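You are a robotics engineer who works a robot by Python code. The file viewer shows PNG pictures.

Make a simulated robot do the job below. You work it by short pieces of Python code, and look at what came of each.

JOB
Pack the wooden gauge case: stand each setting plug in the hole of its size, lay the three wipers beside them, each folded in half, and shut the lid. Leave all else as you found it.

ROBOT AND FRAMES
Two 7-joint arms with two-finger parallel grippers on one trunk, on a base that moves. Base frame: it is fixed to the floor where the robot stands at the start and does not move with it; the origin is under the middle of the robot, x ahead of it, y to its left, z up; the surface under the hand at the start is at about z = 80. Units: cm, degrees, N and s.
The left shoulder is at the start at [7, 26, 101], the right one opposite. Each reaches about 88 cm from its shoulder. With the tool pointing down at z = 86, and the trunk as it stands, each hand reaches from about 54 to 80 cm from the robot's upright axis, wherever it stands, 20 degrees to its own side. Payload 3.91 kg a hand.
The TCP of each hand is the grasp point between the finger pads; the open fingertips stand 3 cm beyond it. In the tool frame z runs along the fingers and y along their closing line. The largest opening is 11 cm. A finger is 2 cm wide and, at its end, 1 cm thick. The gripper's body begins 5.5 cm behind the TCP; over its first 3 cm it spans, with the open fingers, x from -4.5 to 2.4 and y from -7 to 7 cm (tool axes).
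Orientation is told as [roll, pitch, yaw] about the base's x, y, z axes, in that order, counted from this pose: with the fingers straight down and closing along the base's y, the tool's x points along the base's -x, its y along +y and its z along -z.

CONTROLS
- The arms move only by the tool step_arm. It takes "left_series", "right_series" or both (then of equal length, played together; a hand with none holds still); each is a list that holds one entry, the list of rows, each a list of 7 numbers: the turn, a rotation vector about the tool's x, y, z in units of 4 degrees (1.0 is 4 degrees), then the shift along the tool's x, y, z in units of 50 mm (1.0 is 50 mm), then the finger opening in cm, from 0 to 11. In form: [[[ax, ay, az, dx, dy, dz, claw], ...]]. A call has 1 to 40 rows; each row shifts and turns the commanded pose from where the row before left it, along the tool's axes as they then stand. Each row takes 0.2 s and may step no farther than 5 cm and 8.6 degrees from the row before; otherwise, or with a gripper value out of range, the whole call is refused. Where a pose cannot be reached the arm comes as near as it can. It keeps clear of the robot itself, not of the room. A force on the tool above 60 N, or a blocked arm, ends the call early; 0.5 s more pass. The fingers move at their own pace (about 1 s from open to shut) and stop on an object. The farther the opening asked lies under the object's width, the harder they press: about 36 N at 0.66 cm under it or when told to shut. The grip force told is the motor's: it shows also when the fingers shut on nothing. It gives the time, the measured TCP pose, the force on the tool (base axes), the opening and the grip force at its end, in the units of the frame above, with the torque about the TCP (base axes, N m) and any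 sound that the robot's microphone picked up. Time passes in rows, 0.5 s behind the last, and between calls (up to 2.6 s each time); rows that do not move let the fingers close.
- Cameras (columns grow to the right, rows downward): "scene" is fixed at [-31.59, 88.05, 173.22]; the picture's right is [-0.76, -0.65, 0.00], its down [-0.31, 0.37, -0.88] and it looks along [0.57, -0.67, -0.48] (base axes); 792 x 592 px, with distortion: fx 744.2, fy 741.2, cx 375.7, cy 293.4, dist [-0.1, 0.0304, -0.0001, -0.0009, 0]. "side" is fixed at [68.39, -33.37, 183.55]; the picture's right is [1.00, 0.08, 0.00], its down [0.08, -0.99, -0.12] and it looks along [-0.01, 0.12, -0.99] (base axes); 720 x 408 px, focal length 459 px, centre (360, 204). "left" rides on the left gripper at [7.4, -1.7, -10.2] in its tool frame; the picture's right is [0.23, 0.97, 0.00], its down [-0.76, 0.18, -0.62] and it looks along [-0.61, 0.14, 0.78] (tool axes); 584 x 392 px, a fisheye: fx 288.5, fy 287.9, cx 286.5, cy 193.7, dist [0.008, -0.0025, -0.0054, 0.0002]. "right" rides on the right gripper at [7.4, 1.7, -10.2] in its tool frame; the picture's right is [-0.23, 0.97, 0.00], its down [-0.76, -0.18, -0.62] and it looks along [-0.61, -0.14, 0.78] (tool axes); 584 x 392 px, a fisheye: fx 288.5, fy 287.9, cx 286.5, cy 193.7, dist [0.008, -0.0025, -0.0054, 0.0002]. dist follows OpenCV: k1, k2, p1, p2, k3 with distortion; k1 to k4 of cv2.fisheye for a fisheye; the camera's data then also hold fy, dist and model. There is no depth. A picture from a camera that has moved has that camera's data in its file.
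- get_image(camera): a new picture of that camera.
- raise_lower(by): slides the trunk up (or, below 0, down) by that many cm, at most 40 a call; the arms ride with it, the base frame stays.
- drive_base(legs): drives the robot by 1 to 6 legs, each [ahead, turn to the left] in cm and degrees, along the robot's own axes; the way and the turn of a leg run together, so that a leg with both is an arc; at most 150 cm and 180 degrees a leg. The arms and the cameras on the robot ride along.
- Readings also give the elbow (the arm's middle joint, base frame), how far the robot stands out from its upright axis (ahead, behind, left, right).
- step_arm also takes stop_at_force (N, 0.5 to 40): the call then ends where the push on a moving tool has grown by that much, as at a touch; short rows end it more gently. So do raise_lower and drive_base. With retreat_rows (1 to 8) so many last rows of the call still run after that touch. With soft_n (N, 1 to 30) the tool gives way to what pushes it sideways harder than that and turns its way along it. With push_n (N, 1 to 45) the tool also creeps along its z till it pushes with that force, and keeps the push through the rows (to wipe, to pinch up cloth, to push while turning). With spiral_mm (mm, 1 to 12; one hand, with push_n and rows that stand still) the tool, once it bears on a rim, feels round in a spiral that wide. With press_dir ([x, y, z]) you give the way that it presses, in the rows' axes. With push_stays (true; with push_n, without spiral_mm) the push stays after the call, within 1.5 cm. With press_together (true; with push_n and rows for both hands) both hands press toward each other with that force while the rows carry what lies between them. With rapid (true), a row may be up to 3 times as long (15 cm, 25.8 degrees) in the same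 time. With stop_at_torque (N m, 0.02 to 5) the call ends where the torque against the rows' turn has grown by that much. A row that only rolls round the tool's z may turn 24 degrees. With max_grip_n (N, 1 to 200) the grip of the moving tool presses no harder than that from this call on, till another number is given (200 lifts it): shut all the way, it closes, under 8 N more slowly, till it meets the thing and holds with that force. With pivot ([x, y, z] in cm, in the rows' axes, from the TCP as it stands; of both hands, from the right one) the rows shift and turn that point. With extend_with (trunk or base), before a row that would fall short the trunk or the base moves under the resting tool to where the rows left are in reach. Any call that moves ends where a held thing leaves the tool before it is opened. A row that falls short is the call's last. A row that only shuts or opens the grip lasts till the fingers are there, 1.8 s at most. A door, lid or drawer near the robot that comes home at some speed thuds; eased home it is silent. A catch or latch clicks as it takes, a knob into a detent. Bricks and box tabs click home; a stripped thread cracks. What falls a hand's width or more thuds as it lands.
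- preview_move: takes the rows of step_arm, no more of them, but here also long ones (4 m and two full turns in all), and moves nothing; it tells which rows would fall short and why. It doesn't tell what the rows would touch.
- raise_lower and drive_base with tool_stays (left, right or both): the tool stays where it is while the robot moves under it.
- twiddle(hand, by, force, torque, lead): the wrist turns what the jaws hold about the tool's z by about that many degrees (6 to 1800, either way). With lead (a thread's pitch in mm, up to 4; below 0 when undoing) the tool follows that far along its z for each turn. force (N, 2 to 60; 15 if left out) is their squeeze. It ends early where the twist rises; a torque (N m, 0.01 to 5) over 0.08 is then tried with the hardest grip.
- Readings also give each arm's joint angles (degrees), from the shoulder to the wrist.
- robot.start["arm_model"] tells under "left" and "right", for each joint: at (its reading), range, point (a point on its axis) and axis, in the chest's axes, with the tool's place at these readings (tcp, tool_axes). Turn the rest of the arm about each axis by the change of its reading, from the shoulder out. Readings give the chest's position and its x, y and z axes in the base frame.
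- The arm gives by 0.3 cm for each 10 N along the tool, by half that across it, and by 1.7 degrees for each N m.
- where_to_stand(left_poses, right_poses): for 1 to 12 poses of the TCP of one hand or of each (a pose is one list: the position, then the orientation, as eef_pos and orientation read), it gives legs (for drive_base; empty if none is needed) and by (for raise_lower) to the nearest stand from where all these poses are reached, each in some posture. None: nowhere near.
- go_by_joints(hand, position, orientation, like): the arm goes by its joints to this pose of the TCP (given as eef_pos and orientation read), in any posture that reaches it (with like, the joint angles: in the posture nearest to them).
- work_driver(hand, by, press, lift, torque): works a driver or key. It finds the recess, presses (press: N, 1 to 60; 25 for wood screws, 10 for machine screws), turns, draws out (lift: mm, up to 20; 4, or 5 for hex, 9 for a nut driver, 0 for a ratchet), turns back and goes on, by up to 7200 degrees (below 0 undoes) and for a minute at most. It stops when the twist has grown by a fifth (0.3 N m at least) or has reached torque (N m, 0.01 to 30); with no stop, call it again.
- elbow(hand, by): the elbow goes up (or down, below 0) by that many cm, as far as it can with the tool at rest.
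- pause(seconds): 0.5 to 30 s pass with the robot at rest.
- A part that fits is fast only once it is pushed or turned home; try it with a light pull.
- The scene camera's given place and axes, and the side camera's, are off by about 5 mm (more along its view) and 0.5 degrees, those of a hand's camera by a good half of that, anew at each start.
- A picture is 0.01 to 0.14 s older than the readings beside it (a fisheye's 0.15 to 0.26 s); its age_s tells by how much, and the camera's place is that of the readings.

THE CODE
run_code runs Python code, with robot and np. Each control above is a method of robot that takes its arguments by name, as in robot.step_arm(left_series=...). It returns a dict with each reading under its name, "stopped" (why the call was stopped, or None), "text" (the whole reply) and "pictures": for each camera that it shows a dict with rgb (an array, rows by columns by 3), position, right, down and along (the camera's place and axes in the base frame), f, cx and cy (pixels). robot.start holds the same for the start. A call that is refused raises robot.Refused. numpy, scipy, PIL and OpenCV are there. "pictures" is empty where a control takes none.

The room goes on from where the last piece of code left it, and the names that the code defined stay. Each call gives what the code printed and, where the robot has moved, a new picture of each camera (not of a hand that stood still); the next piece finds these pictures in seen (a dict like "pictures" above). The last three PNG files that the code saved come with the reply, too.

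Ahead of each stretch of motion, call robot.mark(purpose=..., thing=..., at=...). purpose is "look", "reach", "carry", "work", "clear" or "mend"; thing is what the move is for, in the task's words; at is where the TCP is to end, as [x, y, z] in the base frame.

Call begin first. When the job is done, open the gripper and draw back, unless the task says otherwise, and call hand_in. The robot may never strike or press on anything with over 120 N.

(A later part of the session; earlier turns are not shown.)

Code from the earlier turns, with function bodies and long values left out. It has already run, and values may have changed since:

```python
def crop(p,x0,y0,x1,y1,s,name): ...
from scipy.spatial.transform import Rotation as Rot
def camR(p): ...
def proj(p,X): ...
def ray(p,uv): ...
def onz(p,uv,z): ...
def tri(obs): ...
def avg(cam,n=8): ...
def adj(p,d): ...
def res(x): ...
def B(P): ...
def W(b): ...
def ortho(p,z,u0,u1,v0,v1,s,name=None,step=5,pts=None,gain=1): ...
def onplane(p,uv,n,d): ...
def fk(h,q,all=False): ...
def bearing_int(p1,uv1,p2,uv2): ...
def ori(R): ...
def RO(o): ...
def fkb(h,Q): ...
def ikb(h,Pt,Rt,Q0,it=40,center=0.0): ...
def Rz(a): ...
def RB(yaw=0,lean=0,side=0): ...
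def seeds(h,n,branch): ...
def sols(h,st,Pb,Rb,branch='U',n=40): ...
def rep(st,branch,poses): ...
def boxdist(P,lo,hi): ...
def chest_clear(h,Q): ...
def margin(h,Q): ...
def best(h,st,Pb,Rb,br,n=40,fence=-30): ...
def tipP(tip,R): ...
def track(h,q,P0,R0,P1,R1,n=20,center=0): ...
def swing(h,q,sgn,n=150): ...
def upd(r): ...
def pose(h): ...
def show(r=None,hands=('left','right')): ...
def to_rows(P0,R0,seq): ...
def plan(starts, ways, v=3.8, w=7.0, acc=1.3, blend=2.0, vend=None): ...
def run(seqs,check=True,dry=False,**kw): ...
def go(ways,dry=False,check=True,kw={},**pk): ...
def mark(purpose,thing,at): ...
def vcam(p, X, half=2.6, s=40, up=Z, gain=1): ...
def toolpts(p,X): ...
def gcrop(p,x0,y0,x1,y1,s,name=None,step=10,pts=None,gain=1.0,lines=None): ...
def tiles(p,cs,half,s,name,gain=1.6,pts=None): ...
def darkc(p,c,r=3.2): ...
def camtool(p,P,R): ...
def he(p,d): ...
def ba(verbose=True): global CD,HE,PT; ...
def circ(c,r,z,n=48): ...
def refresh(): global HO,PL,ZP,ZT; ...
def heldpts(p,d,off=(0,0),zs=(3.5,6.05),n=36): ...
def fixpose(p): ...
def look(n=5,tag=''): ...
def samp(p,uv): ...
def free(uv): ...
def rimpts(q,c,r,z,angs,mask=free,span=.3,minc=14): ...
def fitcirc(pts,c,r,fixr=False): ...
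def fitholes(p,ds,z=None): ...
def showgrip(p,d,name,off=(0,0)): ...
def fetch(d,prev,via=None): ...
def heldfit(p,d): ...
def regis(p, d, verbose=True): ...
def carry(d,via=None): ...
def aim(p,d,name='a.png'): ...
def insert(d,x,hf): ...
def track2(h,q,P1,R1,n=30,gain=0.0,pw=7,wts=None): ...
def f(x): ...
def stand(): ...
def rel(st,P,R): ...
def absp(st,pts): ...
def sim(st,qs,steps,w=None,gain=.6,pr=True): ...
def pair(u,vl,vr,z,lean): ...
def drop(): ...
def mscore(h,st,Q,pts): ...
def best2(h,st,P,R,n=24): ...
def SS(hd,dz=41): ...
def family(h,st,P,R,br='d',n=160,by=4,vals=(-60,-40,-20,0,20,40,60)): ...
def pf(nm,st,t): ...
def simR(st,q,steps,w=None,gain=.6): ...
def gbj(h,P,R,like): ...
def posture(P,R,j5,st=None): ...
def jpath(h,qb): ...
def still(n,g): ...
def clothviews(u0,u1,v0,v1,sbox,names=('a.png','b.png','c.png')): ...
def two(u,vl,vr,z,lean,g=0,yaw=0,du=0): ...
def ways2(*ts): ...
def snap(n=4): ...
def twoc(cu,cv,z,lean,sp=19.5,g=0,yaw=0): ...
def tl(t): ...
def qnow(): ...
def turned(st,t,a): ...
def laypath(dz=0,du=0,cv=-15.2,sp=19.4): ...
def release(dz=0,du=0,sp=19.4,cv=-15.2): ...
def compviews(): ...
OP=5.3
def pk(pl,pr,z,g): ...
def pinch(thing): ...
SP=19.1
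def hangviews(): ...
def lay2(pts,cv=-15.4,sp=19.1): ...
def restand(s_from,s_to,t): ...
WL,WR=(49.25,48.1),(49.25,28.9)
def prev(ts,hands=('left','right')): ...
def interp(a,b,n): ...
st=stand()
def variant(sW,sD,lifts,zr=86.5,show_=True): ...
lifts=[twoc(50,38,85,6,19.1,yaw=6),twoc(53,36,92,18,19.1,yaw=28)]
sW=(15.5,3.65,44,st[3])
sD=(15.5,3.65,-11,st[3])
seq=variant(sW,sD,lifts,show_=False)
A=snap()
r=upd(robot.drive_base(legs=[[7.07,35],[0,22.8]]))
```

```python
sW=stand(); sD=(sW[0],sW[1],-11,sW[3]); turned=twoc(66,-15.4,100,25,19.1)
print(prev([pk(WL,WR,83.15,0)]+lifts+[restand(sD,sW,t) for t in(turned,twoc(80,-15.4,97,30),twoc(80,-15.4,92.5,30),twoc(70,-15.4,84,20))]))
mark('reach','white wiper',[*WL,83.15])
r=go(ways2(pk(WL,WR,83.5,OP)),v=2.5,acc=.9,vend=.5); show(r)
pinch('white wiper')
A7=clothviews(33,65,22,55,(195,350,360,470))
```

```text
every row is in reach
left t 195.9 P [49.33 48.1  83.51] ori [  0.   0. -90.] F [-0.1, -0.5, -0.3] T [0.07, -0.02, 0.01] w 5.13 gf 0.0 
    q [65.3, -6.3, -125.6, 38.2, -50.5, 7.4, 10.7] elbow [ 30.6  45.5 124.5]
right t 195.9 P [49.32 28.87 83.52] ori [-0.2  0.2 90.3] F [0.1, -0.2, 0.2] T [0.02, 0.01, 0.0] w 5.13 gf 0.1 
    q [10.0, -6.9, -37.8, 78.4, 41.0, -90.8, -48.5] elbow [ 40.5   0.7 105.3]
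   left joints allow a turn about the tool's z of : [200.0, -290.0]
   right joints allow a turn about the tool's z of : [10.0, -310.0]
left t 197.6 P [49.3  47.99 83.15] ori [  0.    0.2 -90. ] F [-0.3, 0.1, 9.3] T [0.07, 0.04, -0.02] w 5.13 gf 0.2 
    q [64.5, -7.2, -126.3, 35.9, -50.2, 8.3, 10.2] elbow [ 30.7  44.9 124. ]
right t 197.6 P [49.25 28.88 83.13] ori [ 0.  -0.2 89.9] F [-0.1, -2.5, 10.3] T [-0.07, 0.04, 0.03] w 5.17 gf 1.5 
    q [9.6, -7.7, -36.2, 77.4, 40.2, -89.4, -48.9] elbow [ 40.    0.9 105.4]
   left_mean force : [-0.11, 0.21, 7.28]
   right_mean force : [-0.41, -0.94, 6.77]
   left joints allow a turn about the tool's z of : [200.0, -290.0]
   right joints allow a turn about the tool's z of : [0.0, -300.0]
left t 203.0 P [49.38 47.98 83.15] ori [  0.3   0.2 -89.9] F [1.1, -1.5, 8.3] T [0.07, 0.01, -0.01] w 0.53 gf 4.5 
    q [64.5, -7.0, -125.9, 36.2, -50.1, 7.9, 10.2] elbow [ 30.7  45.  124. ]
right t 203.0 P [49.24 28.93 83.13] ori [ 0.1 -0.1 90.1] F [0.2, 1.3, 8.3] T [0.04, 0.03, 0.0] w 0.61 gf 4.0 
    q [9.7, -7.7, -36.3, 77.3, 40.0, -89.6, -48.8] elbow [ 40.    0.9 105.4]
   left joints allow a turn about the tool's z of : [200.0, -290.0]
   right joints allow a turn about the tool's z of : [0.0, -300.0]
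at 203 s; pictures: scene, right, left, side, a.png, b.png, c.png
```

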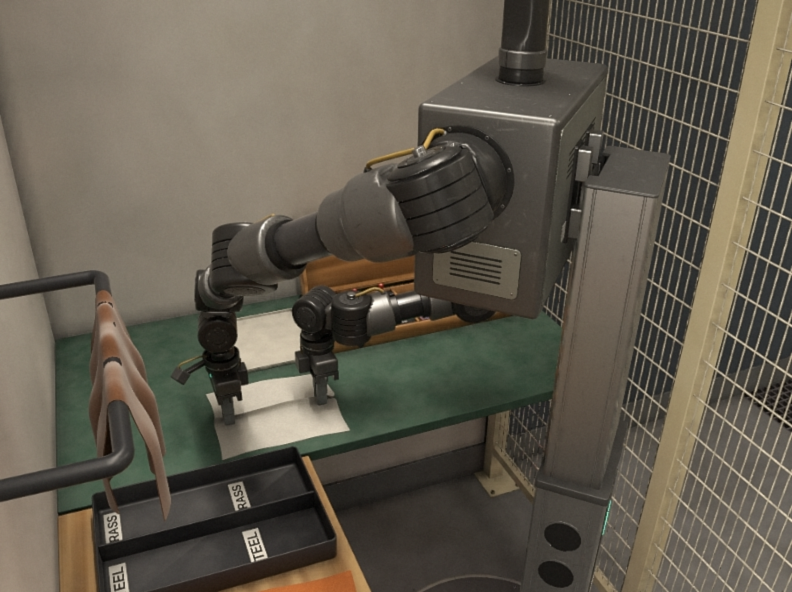

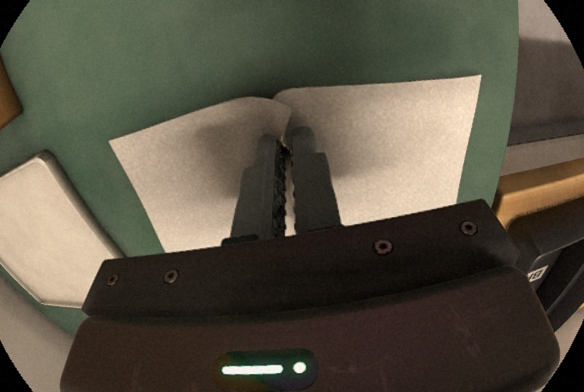

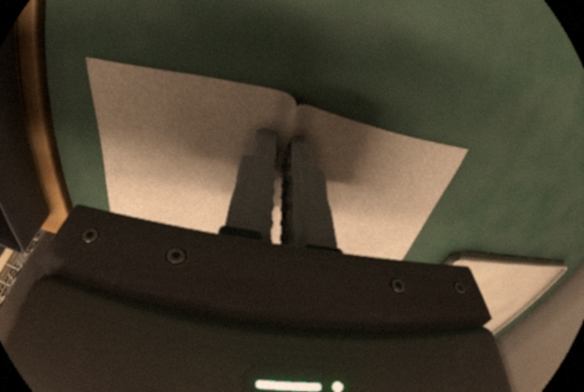

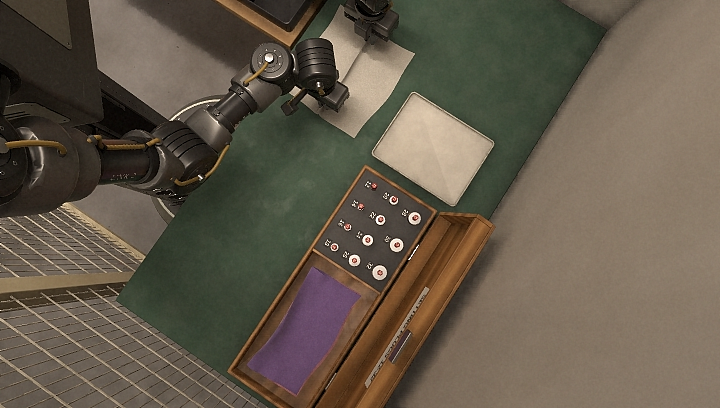

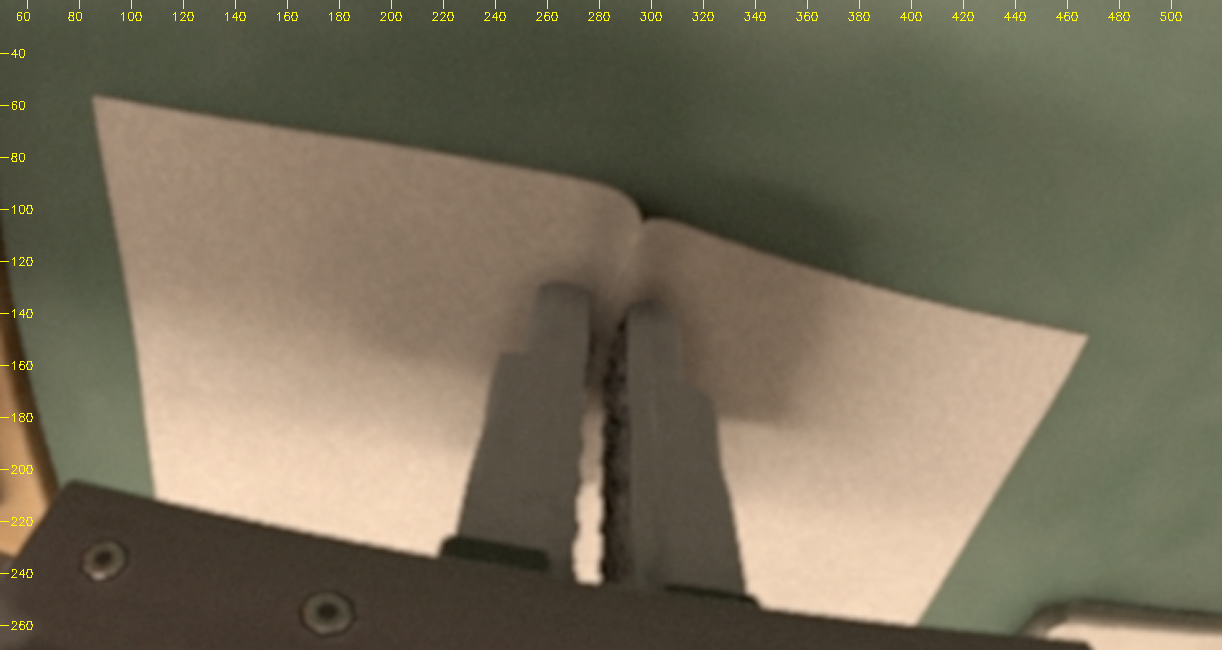

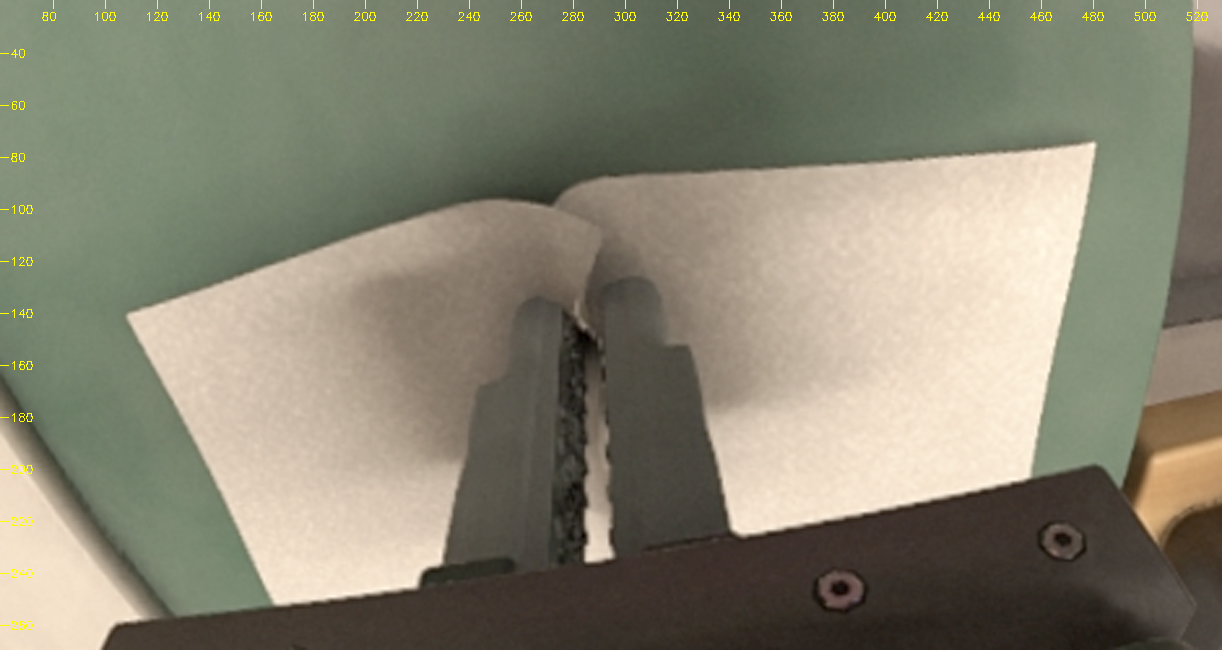

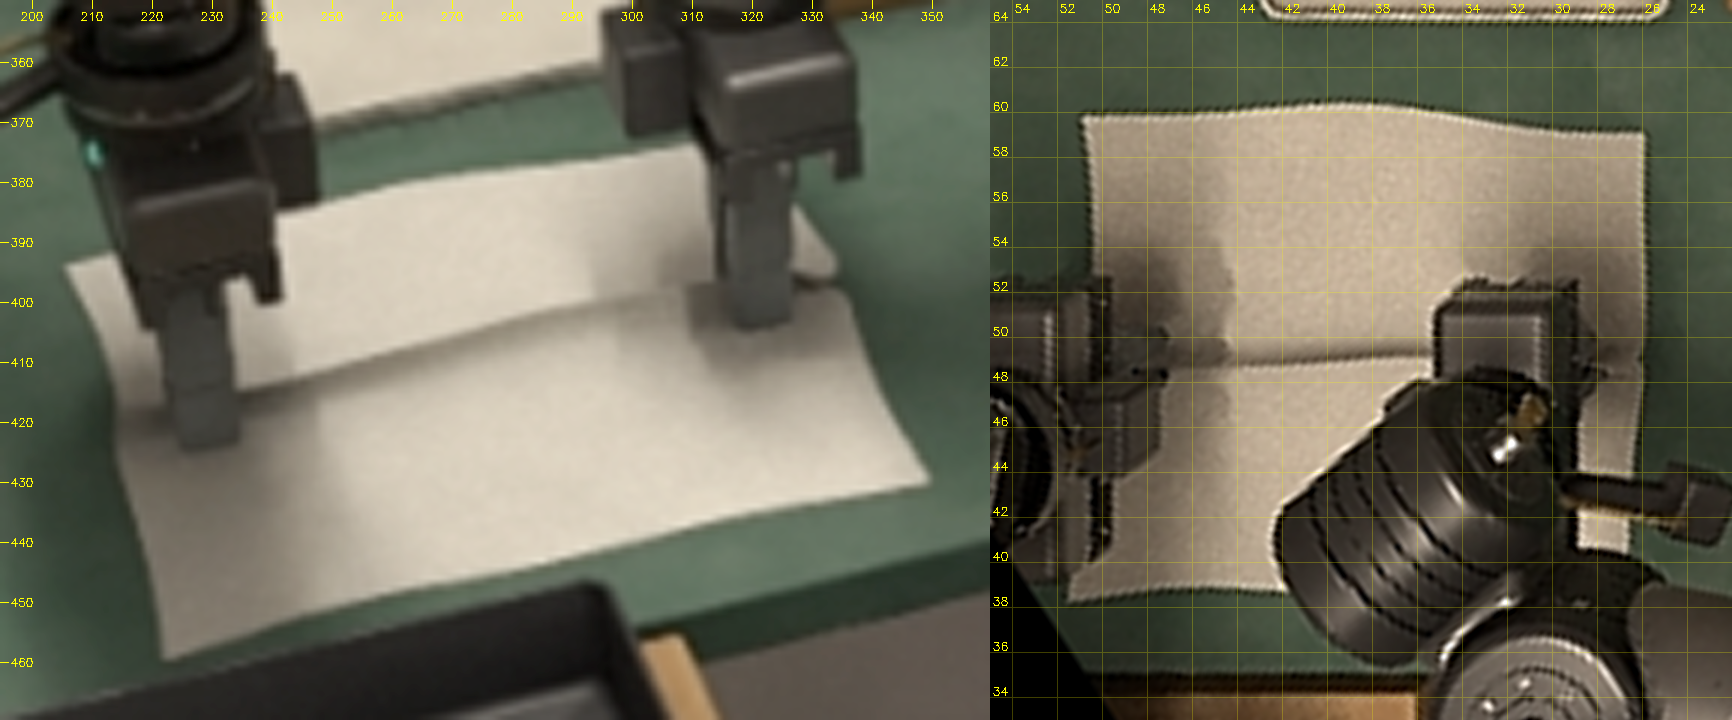

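```python
mark('work','white wiper',[49.3,48,83.8])
SP=19.05
seqs={h:[(np.r_[pose(h)[0][:2],z],pk(WL,WR,0,0)[h][1],0) for z in(83.4,83.6,83.8,83.8)] for h in('left','right')}
r=run(seqs); show(r)
```

```text
left t 204.0 P [49.3  48.   83.43] ori [ -0.2  -0.4 -90.2] F [-0.1, -0.8, -0.6] T [-0.02, 0.03, -0.02] w 0.23 gf 36.1 
    q [65.1, -6.6, -125.6, 37.3, -50.8, 8.1, 10.1] elbow [ 30.7  45.3 124.3]
right t 204.0 P [49.32 28.81 83.41] ori [ 0.1 -0.1 90.1] F [0.6, 0.7, 0.4] T [0.06, 0.02, 0.03] w 0.23 gf 36.3 
    q [9.6, -7.1, -37.0, 78.5, 40.3, -90.4, -48.6] elbow [ 40.2   0.7 105.3]
   left joints allow a turn about the tool's z of : [200.0, -290.0]
   right joints allow a turn about the tool's z of : [10.0, -310.0]
at 204 s; pictures: scene, right, left, side
```

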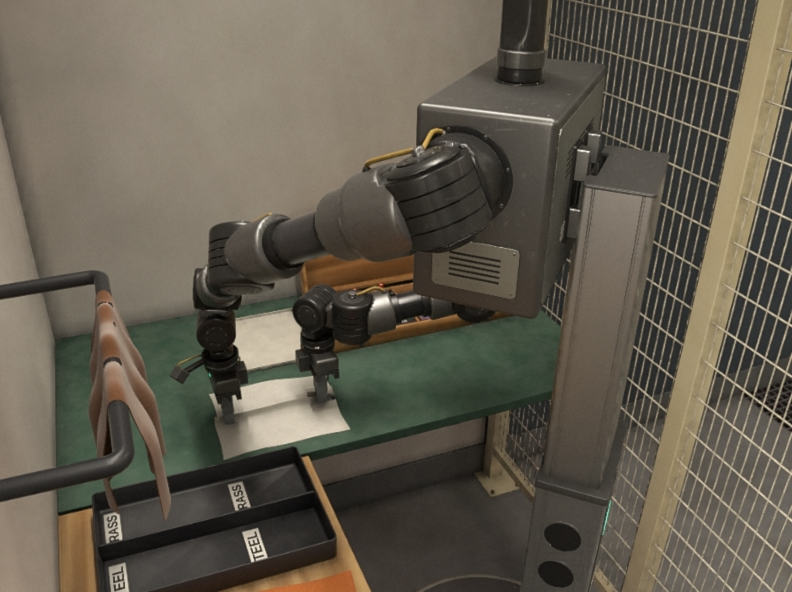

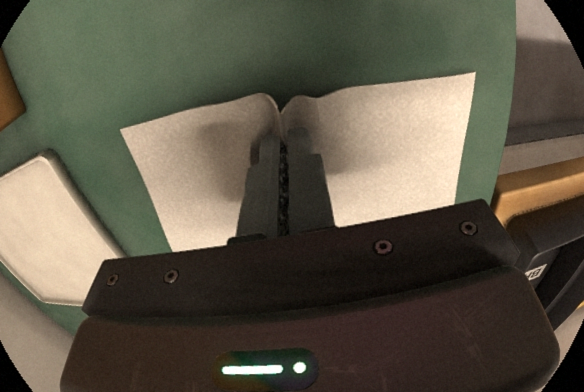

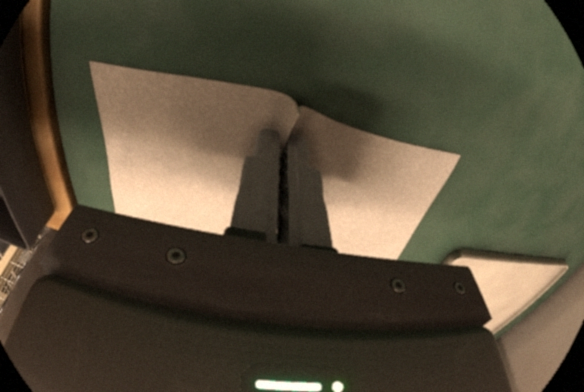

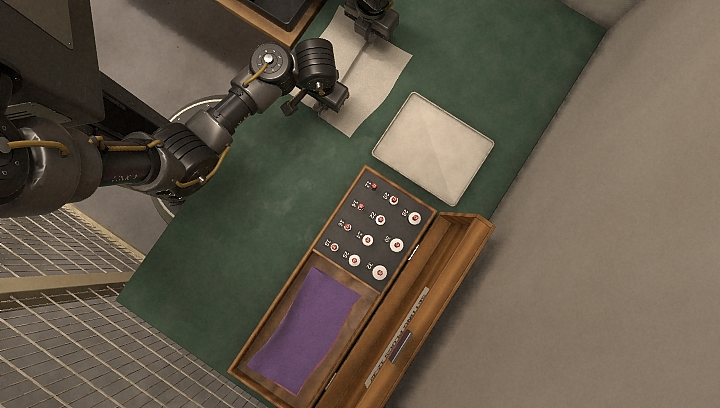

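```python
sW=stand(); sD=(sW[0],sW[1],-11,sW[3]); turned=twoc(66,-15.4,100,25,SP); t3=restand(sD,sW,turned)
lifts=[twoc(50,38,85,6,SP,yaw=6),twoc(53,36,92,18,SP,yaw=28)]
def pairpath(ts,n=4):
    # subdivide so that the hands keep their distance while the pair turns
    return ts
mark('carry','white wiper',t3['left'][0])
c3=(t3['left'][0]+3*t3['left'][1][:,2]+t3['right'][0]+3*t3['right'][1][:,2])/2; y3=sW[2]+11
key=np.array([[49.3,38.4,80.5,0,0],[50,38,85,6,6],[53,36,92,18,28],[c3[0],c3[1],100,25,y3]])
ts=[twoc(k[0],k[1],k[2],k[3],SP,yaw=k[4]) for i in range(3) for k in [key[i]+(key[i+1]-key[i])*s for s in(.34,.67,1)]]
r=go(ways2(*ts),v=2.6,w=6,acc=.6,vend=.6,blend=.3); show(r)
```

```text
left t 207.5 P [ 51.24  38.8  102.67] ori [ 25.    0.4 -34.4] F [0.3, -0.8, -0.2] T [0.07, 0.02, -0.01] w 0.23 gf 36.1 
    q [84.8, -7.3, -114.3, 91.3, -76.2, -28.9, 112.7] elbow [ 34.   47.5 137. ]
right t 207.5 P [ 66.79  28.08 102.69] ori [-25.2   0.5 145.2] F [-0.2, 0.1, 0.1] T [0.04, 0.02, -0.03] w 0.23 gf 35.9 
    q [15.5, 4.0, -21.5, 109.2, 28.9, -98.5, -106.7] elbow [ 48.9  -2.1 106. ]
   left joints allow a turn about the tool's z of : [300.0, -60.0]
   right joints allow a turn about the tool's z of : [80.0, -90.0]
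at 207 s; pictures: scene, right, left, side
```

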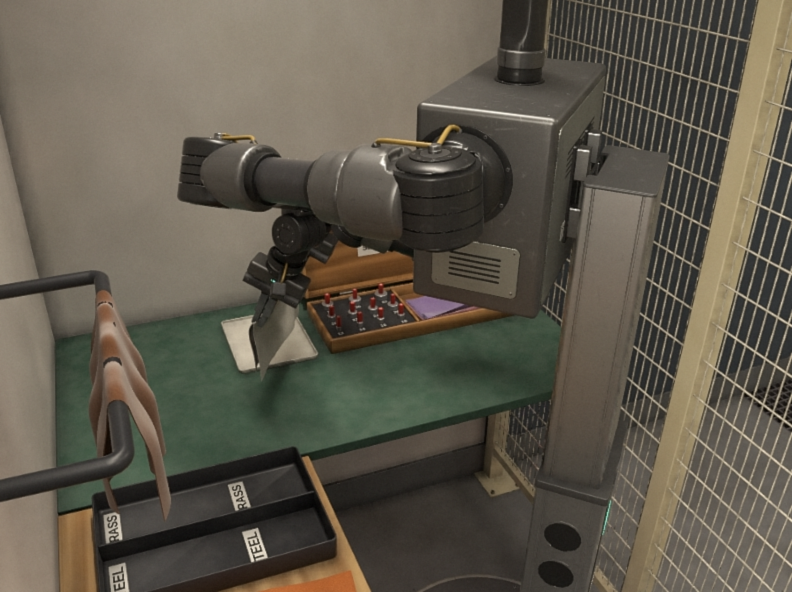

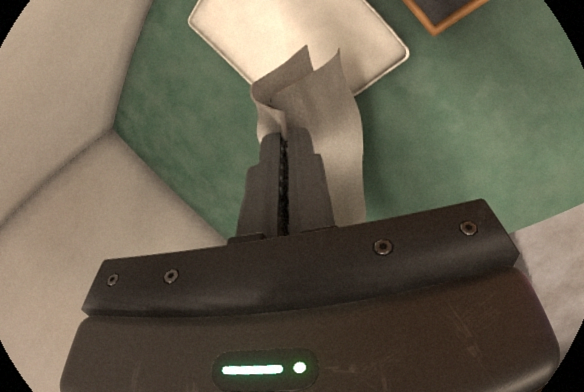

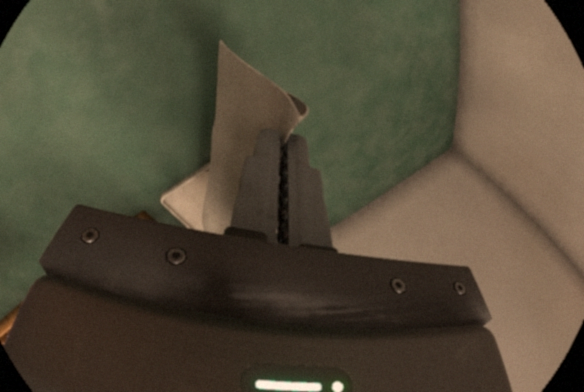

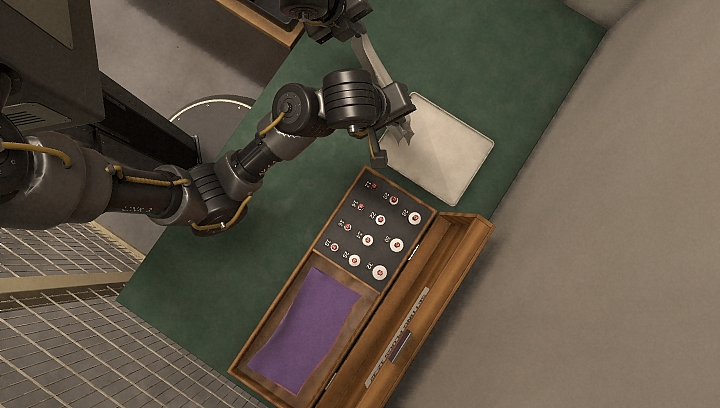

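```python
mark('carry','white wiper',[78.3,-5.9,100])
r=upd(robot.drive_base(legs=[[0,-55.5]])); show(r); print(stand(),r['stands out'])
r=go(ways2(twoc(79.7,-15.4,97.3,30,SP)),v=2.6,acc=.7,vend=.5); show(r)
A=hangviews()
```

```text
left t 210.5 P [ 64.43  -7.31 102.63] ori [ 24.9   0.2 -91.9] F [-0.1, -0.5, -0.2] T [0.01, 0.0, 0.05] w 0.23 gf 35.9 
    q [84.7, -7.1, -114.3, 91.4, -75.9, -29.1, 112.1] elbow [ 62.3  12.  137. ]
right t 210.5 P [ 63.86 -26.25 102.72] ori [-25.    0.1  88.1] F [0.1, 0.3, 0.0] T [-0.01, 0.01, 0.03] w 0.23 gf 36.1 
    q [15.5, 3.6, -20.8, 109.1, 28.9, -98.8, -107.4] elbow [ 28.8 -27.4 106. ]
(np.float64(15.474823122041139), np.float64(3.6685077813112126), -13.100000000000001, np.float64(40.71000000000001)) [57.0, 28.0, 32.0, 34.0]
left t 213.2 P [78.26 -5.87 99.94] ori [ 29.9   0.3 -90.1] F [-0.3, -0.7, -0.6] T [0.0, -0.02, 0.05] w 0.23 gf 36.4 
    q [83.4, -4.4, -121.4, 67.0, -57.7, -24.5, 87.1] elbow [ 62.9  13.9 135.8]
right t 213.2 P [ 78.19 -24.9   99.86] ori [-29.9  -0.1  89.8] F [0.2, 0.4, -0.2] T [0.01, 0.01, 0.03] w 0.23 gf 36.2 
    q [29.7, -11.0, -5.9, 75.6, 19.4, -75.7, -113.8] elbow [ 38.7 -20.5 111. ]
   left joints allow a turn about the tool's z of : [270.0, -260.0]
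   right joints allow a turn about the tool's z of : [0.0, -230.0]
at 214 s; pictures: scene, right, left, side, a.png, b.png
```

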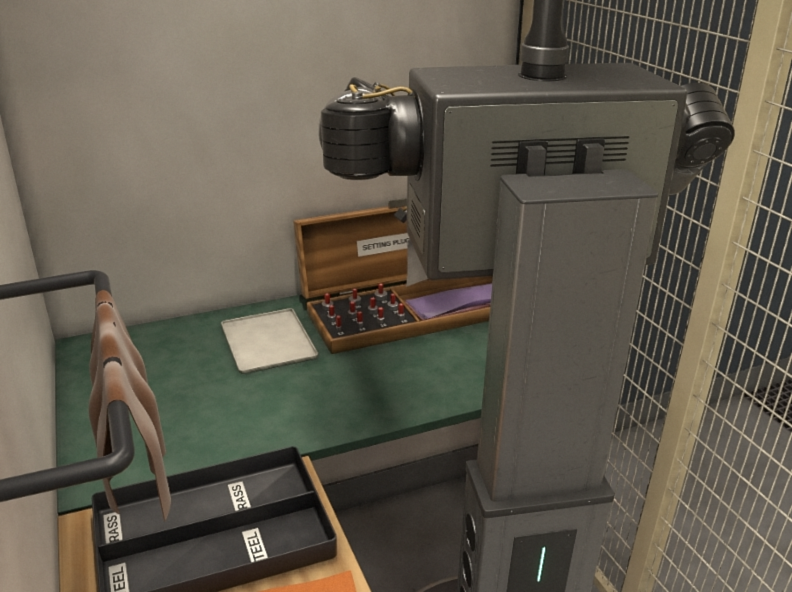

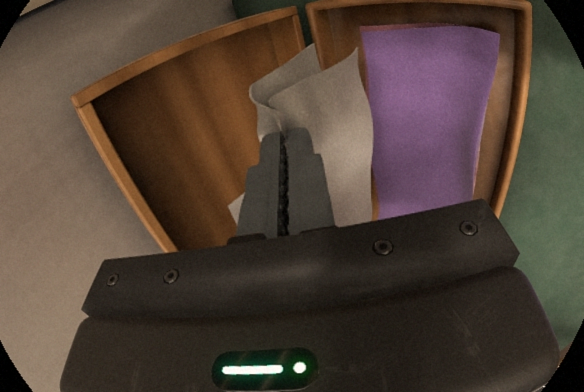

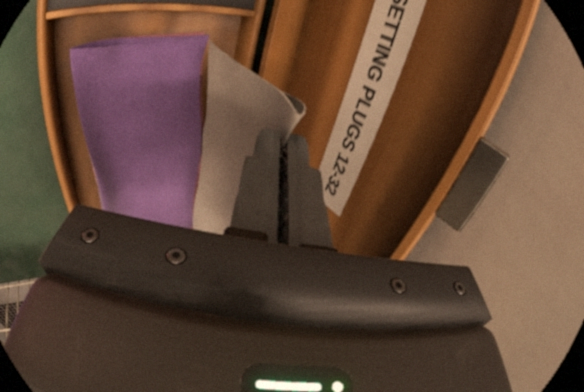

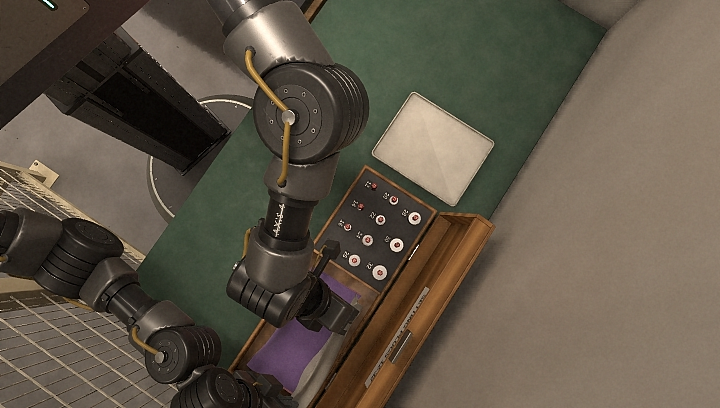

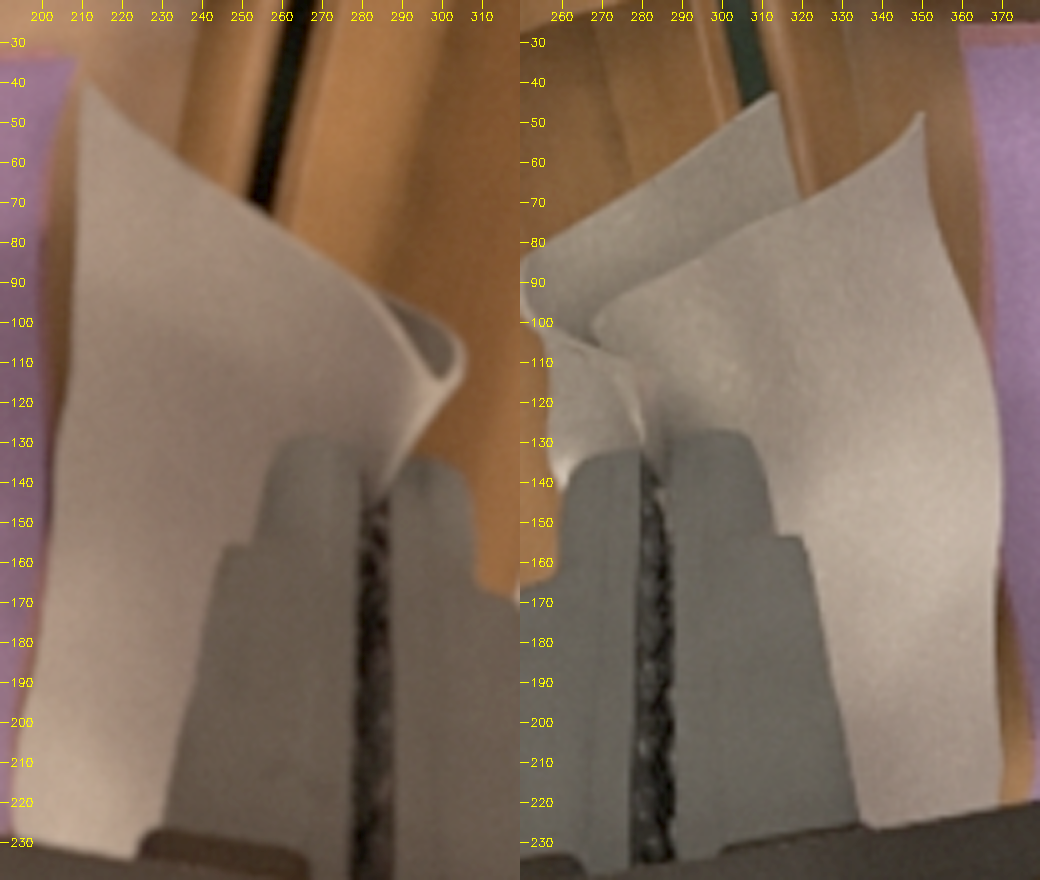

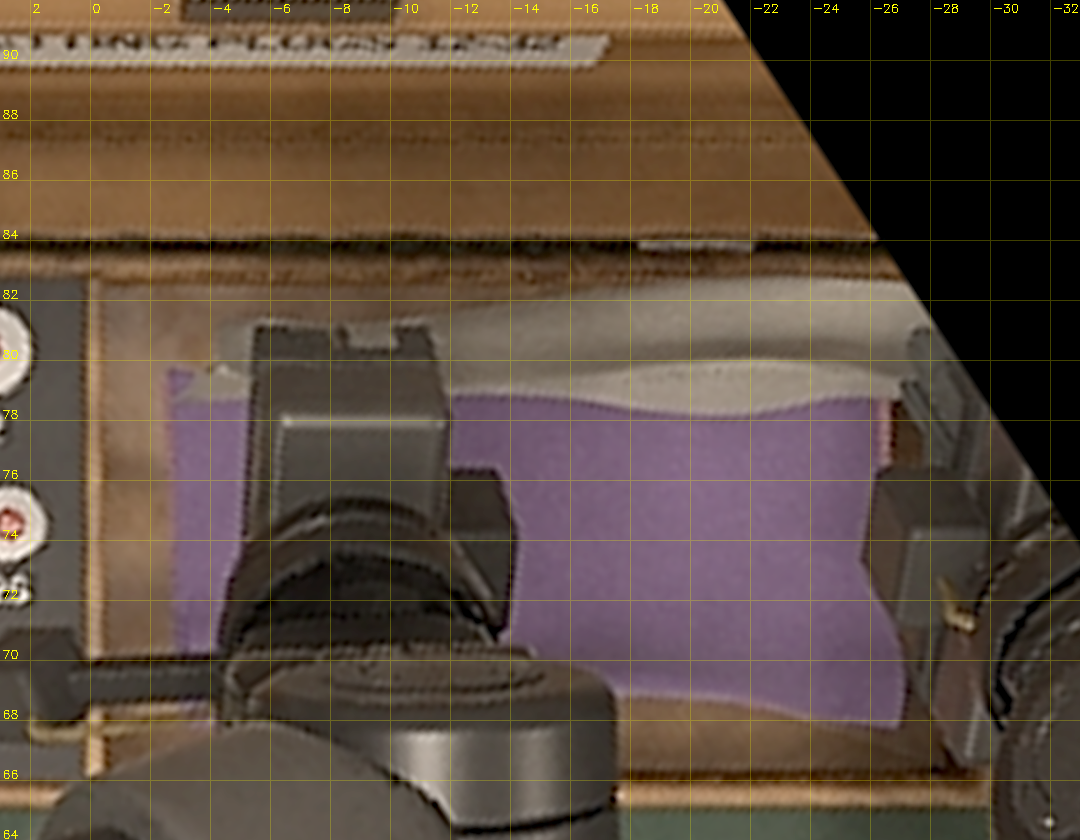

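```python
mark('carry','white wiper',[68.8,-5.9,86.6])
wy=lay2([(79.5,92.6,30),(77.5,91.6,29),(74.7,89.6,27),(72.1,86.9,24),(70.4,84.6,21),(69.8,83.8,20)],sp=SP)
sim(stand(),qnow(),[('w',[(h,*wy[h][i][:2]) for h in wy]) for i in(0,2,5)])
r=go(wy,v=1.6,acc=.5,vend=.4,blend=.8); show(r)
A=compviews()
```

```text
w        | l e0.0 [78, -5, -123, 61, -53, -26, 83] el[62, 13, 132] ch7.1 | r e0.0 [28, -12, -2, 69, 15, -68, -113] el[38, -20, 111] ch5.0
w        | l e0.0 [74, -5, -122, 65, -55, -29, 87] el[61, 14, 130] ch7.0 | r e0.0 [22, -11, -4, 75, 16, -70, -113] el[34, -20, 108] ch4.8
w        | l e0.0 [67, -6, -121, 60, -52, -26, 83] el[60, 13, 126] ch6.7 | r e0.0 [18, -10, -5, 73, 16, -71, -113] el[32, -20, 107] ch4.7
left t 217.2 P [68.74 -5.94 86.63] ori [ 20.2  -0.3 -89.7] F [-0.2, -1.1, -0.6] T [0.0, -0.02, 0.03] w 0.23 gf 36.0 
    q [67.2, -6.6, -121.3, 60.1, -52.0, -26.6, 83.2] elbow [ 59.4  13.2 125.8]
right t 217.2 P [ 68.85 -25.04  86.65] ori [-20.4   0.2  90.2] F [0.2, 0.3, 0.5] T [0.06, -0.06, 0.06] w 0.23 gf 36.1 
    q [17.5, -8.0, -5.6, 73.0, 11.9, -70.6, -108.3] elbow [ 31.6 -20.9 107. ]
   left joints allow a turn about the tool's z of : [270.0, -230.0]
   right joints allow a turn about the tool's z of : [0.0, -230.0]
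at 217 s; pictures: scene, right, left, side, a.png, b.png
```

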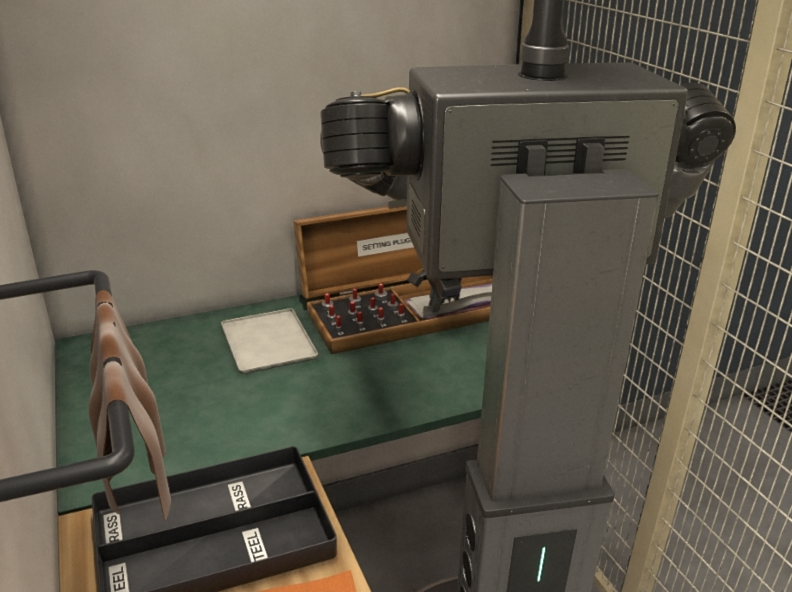

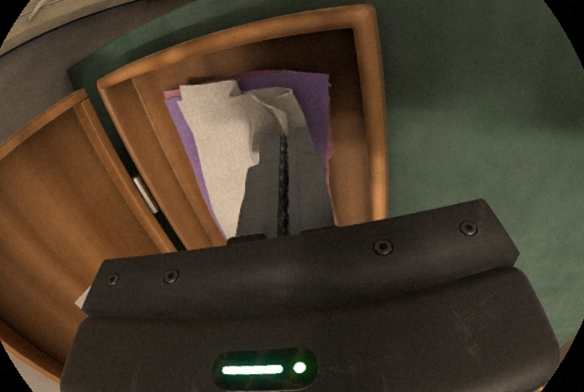

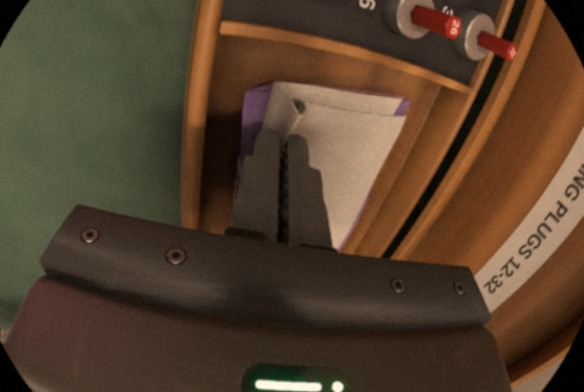

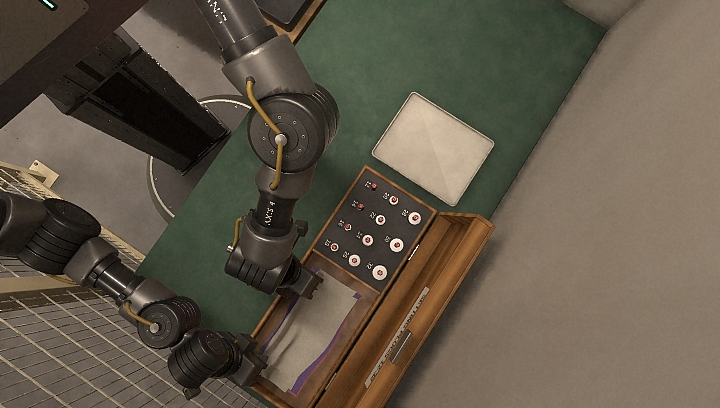

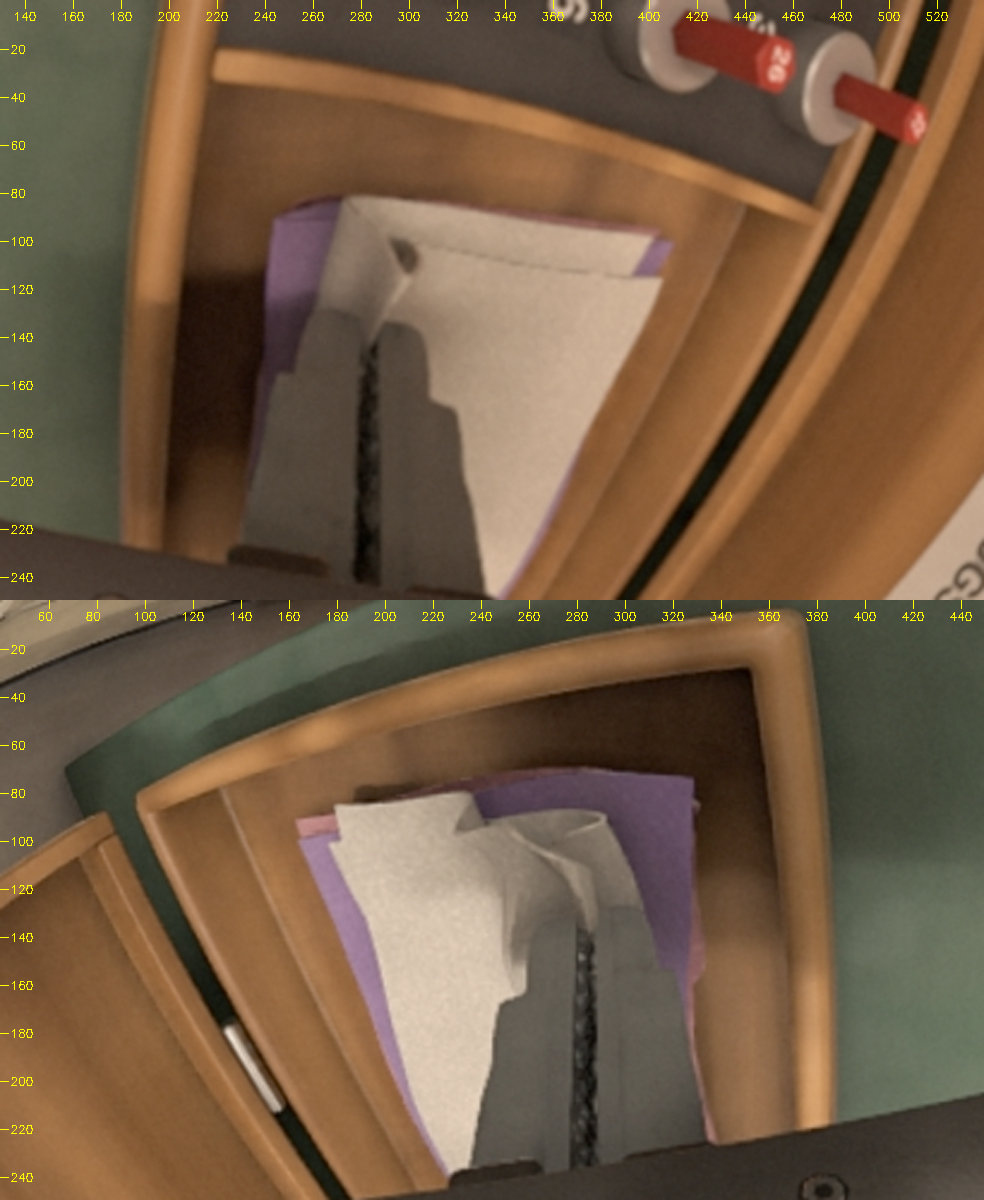

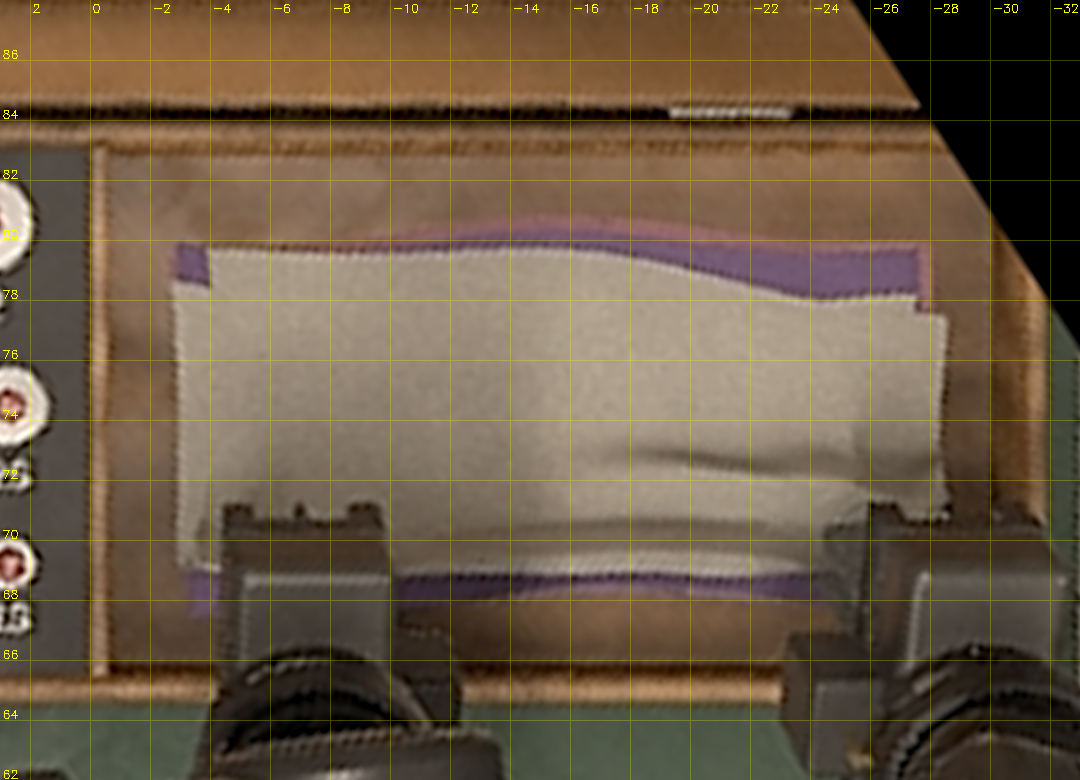

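```python
mark('clear','white wiper',[65,-5.9,93])
cur={h:pose(h) for h in('left','right')}
r=run({h:[(*cur[h],2.2)]*2 for h in cur},check=False); show(r)
A=compviews()
```

```text
left t 218.3 P [68.76 -5.93 86.59] ori [ 20.2  -0.3 -89.7] F [0.2, -0.4, -0.6] T [0.04, -0.01, 0.02] w 2.2 gf 0.1 
    q [67.2, -6.6, -121.3, 60.0, -52.0, -26.5, 83.2] elbow [ 59.4  13.2 125.8]
right t 218.3 P [ 68.79 -24.99  86.59] ori [-20.4   0.2  90.2] F [-0.3, 0.2, 0.7] T [0.0, -0.02, 0.0] w 2.2 gf 0.1 
    q [17.4, -8.0, -5.7, 73.1, 11.9, -70.6, -108.2] elbow [ 31.5 -21.  107. ]
   left_mean force : [0.05, -0.58, -0.54]
   right_mean force : [-0.22, 0.17, 0.54]
   left joints allow a turn about the tool's z of : [270.0, -230.0]
   right joints allow a turn about the tool's z of : [0.0, -230.0]
at 218 s; pictures: scene, right, left, side, a.png, b.png
```

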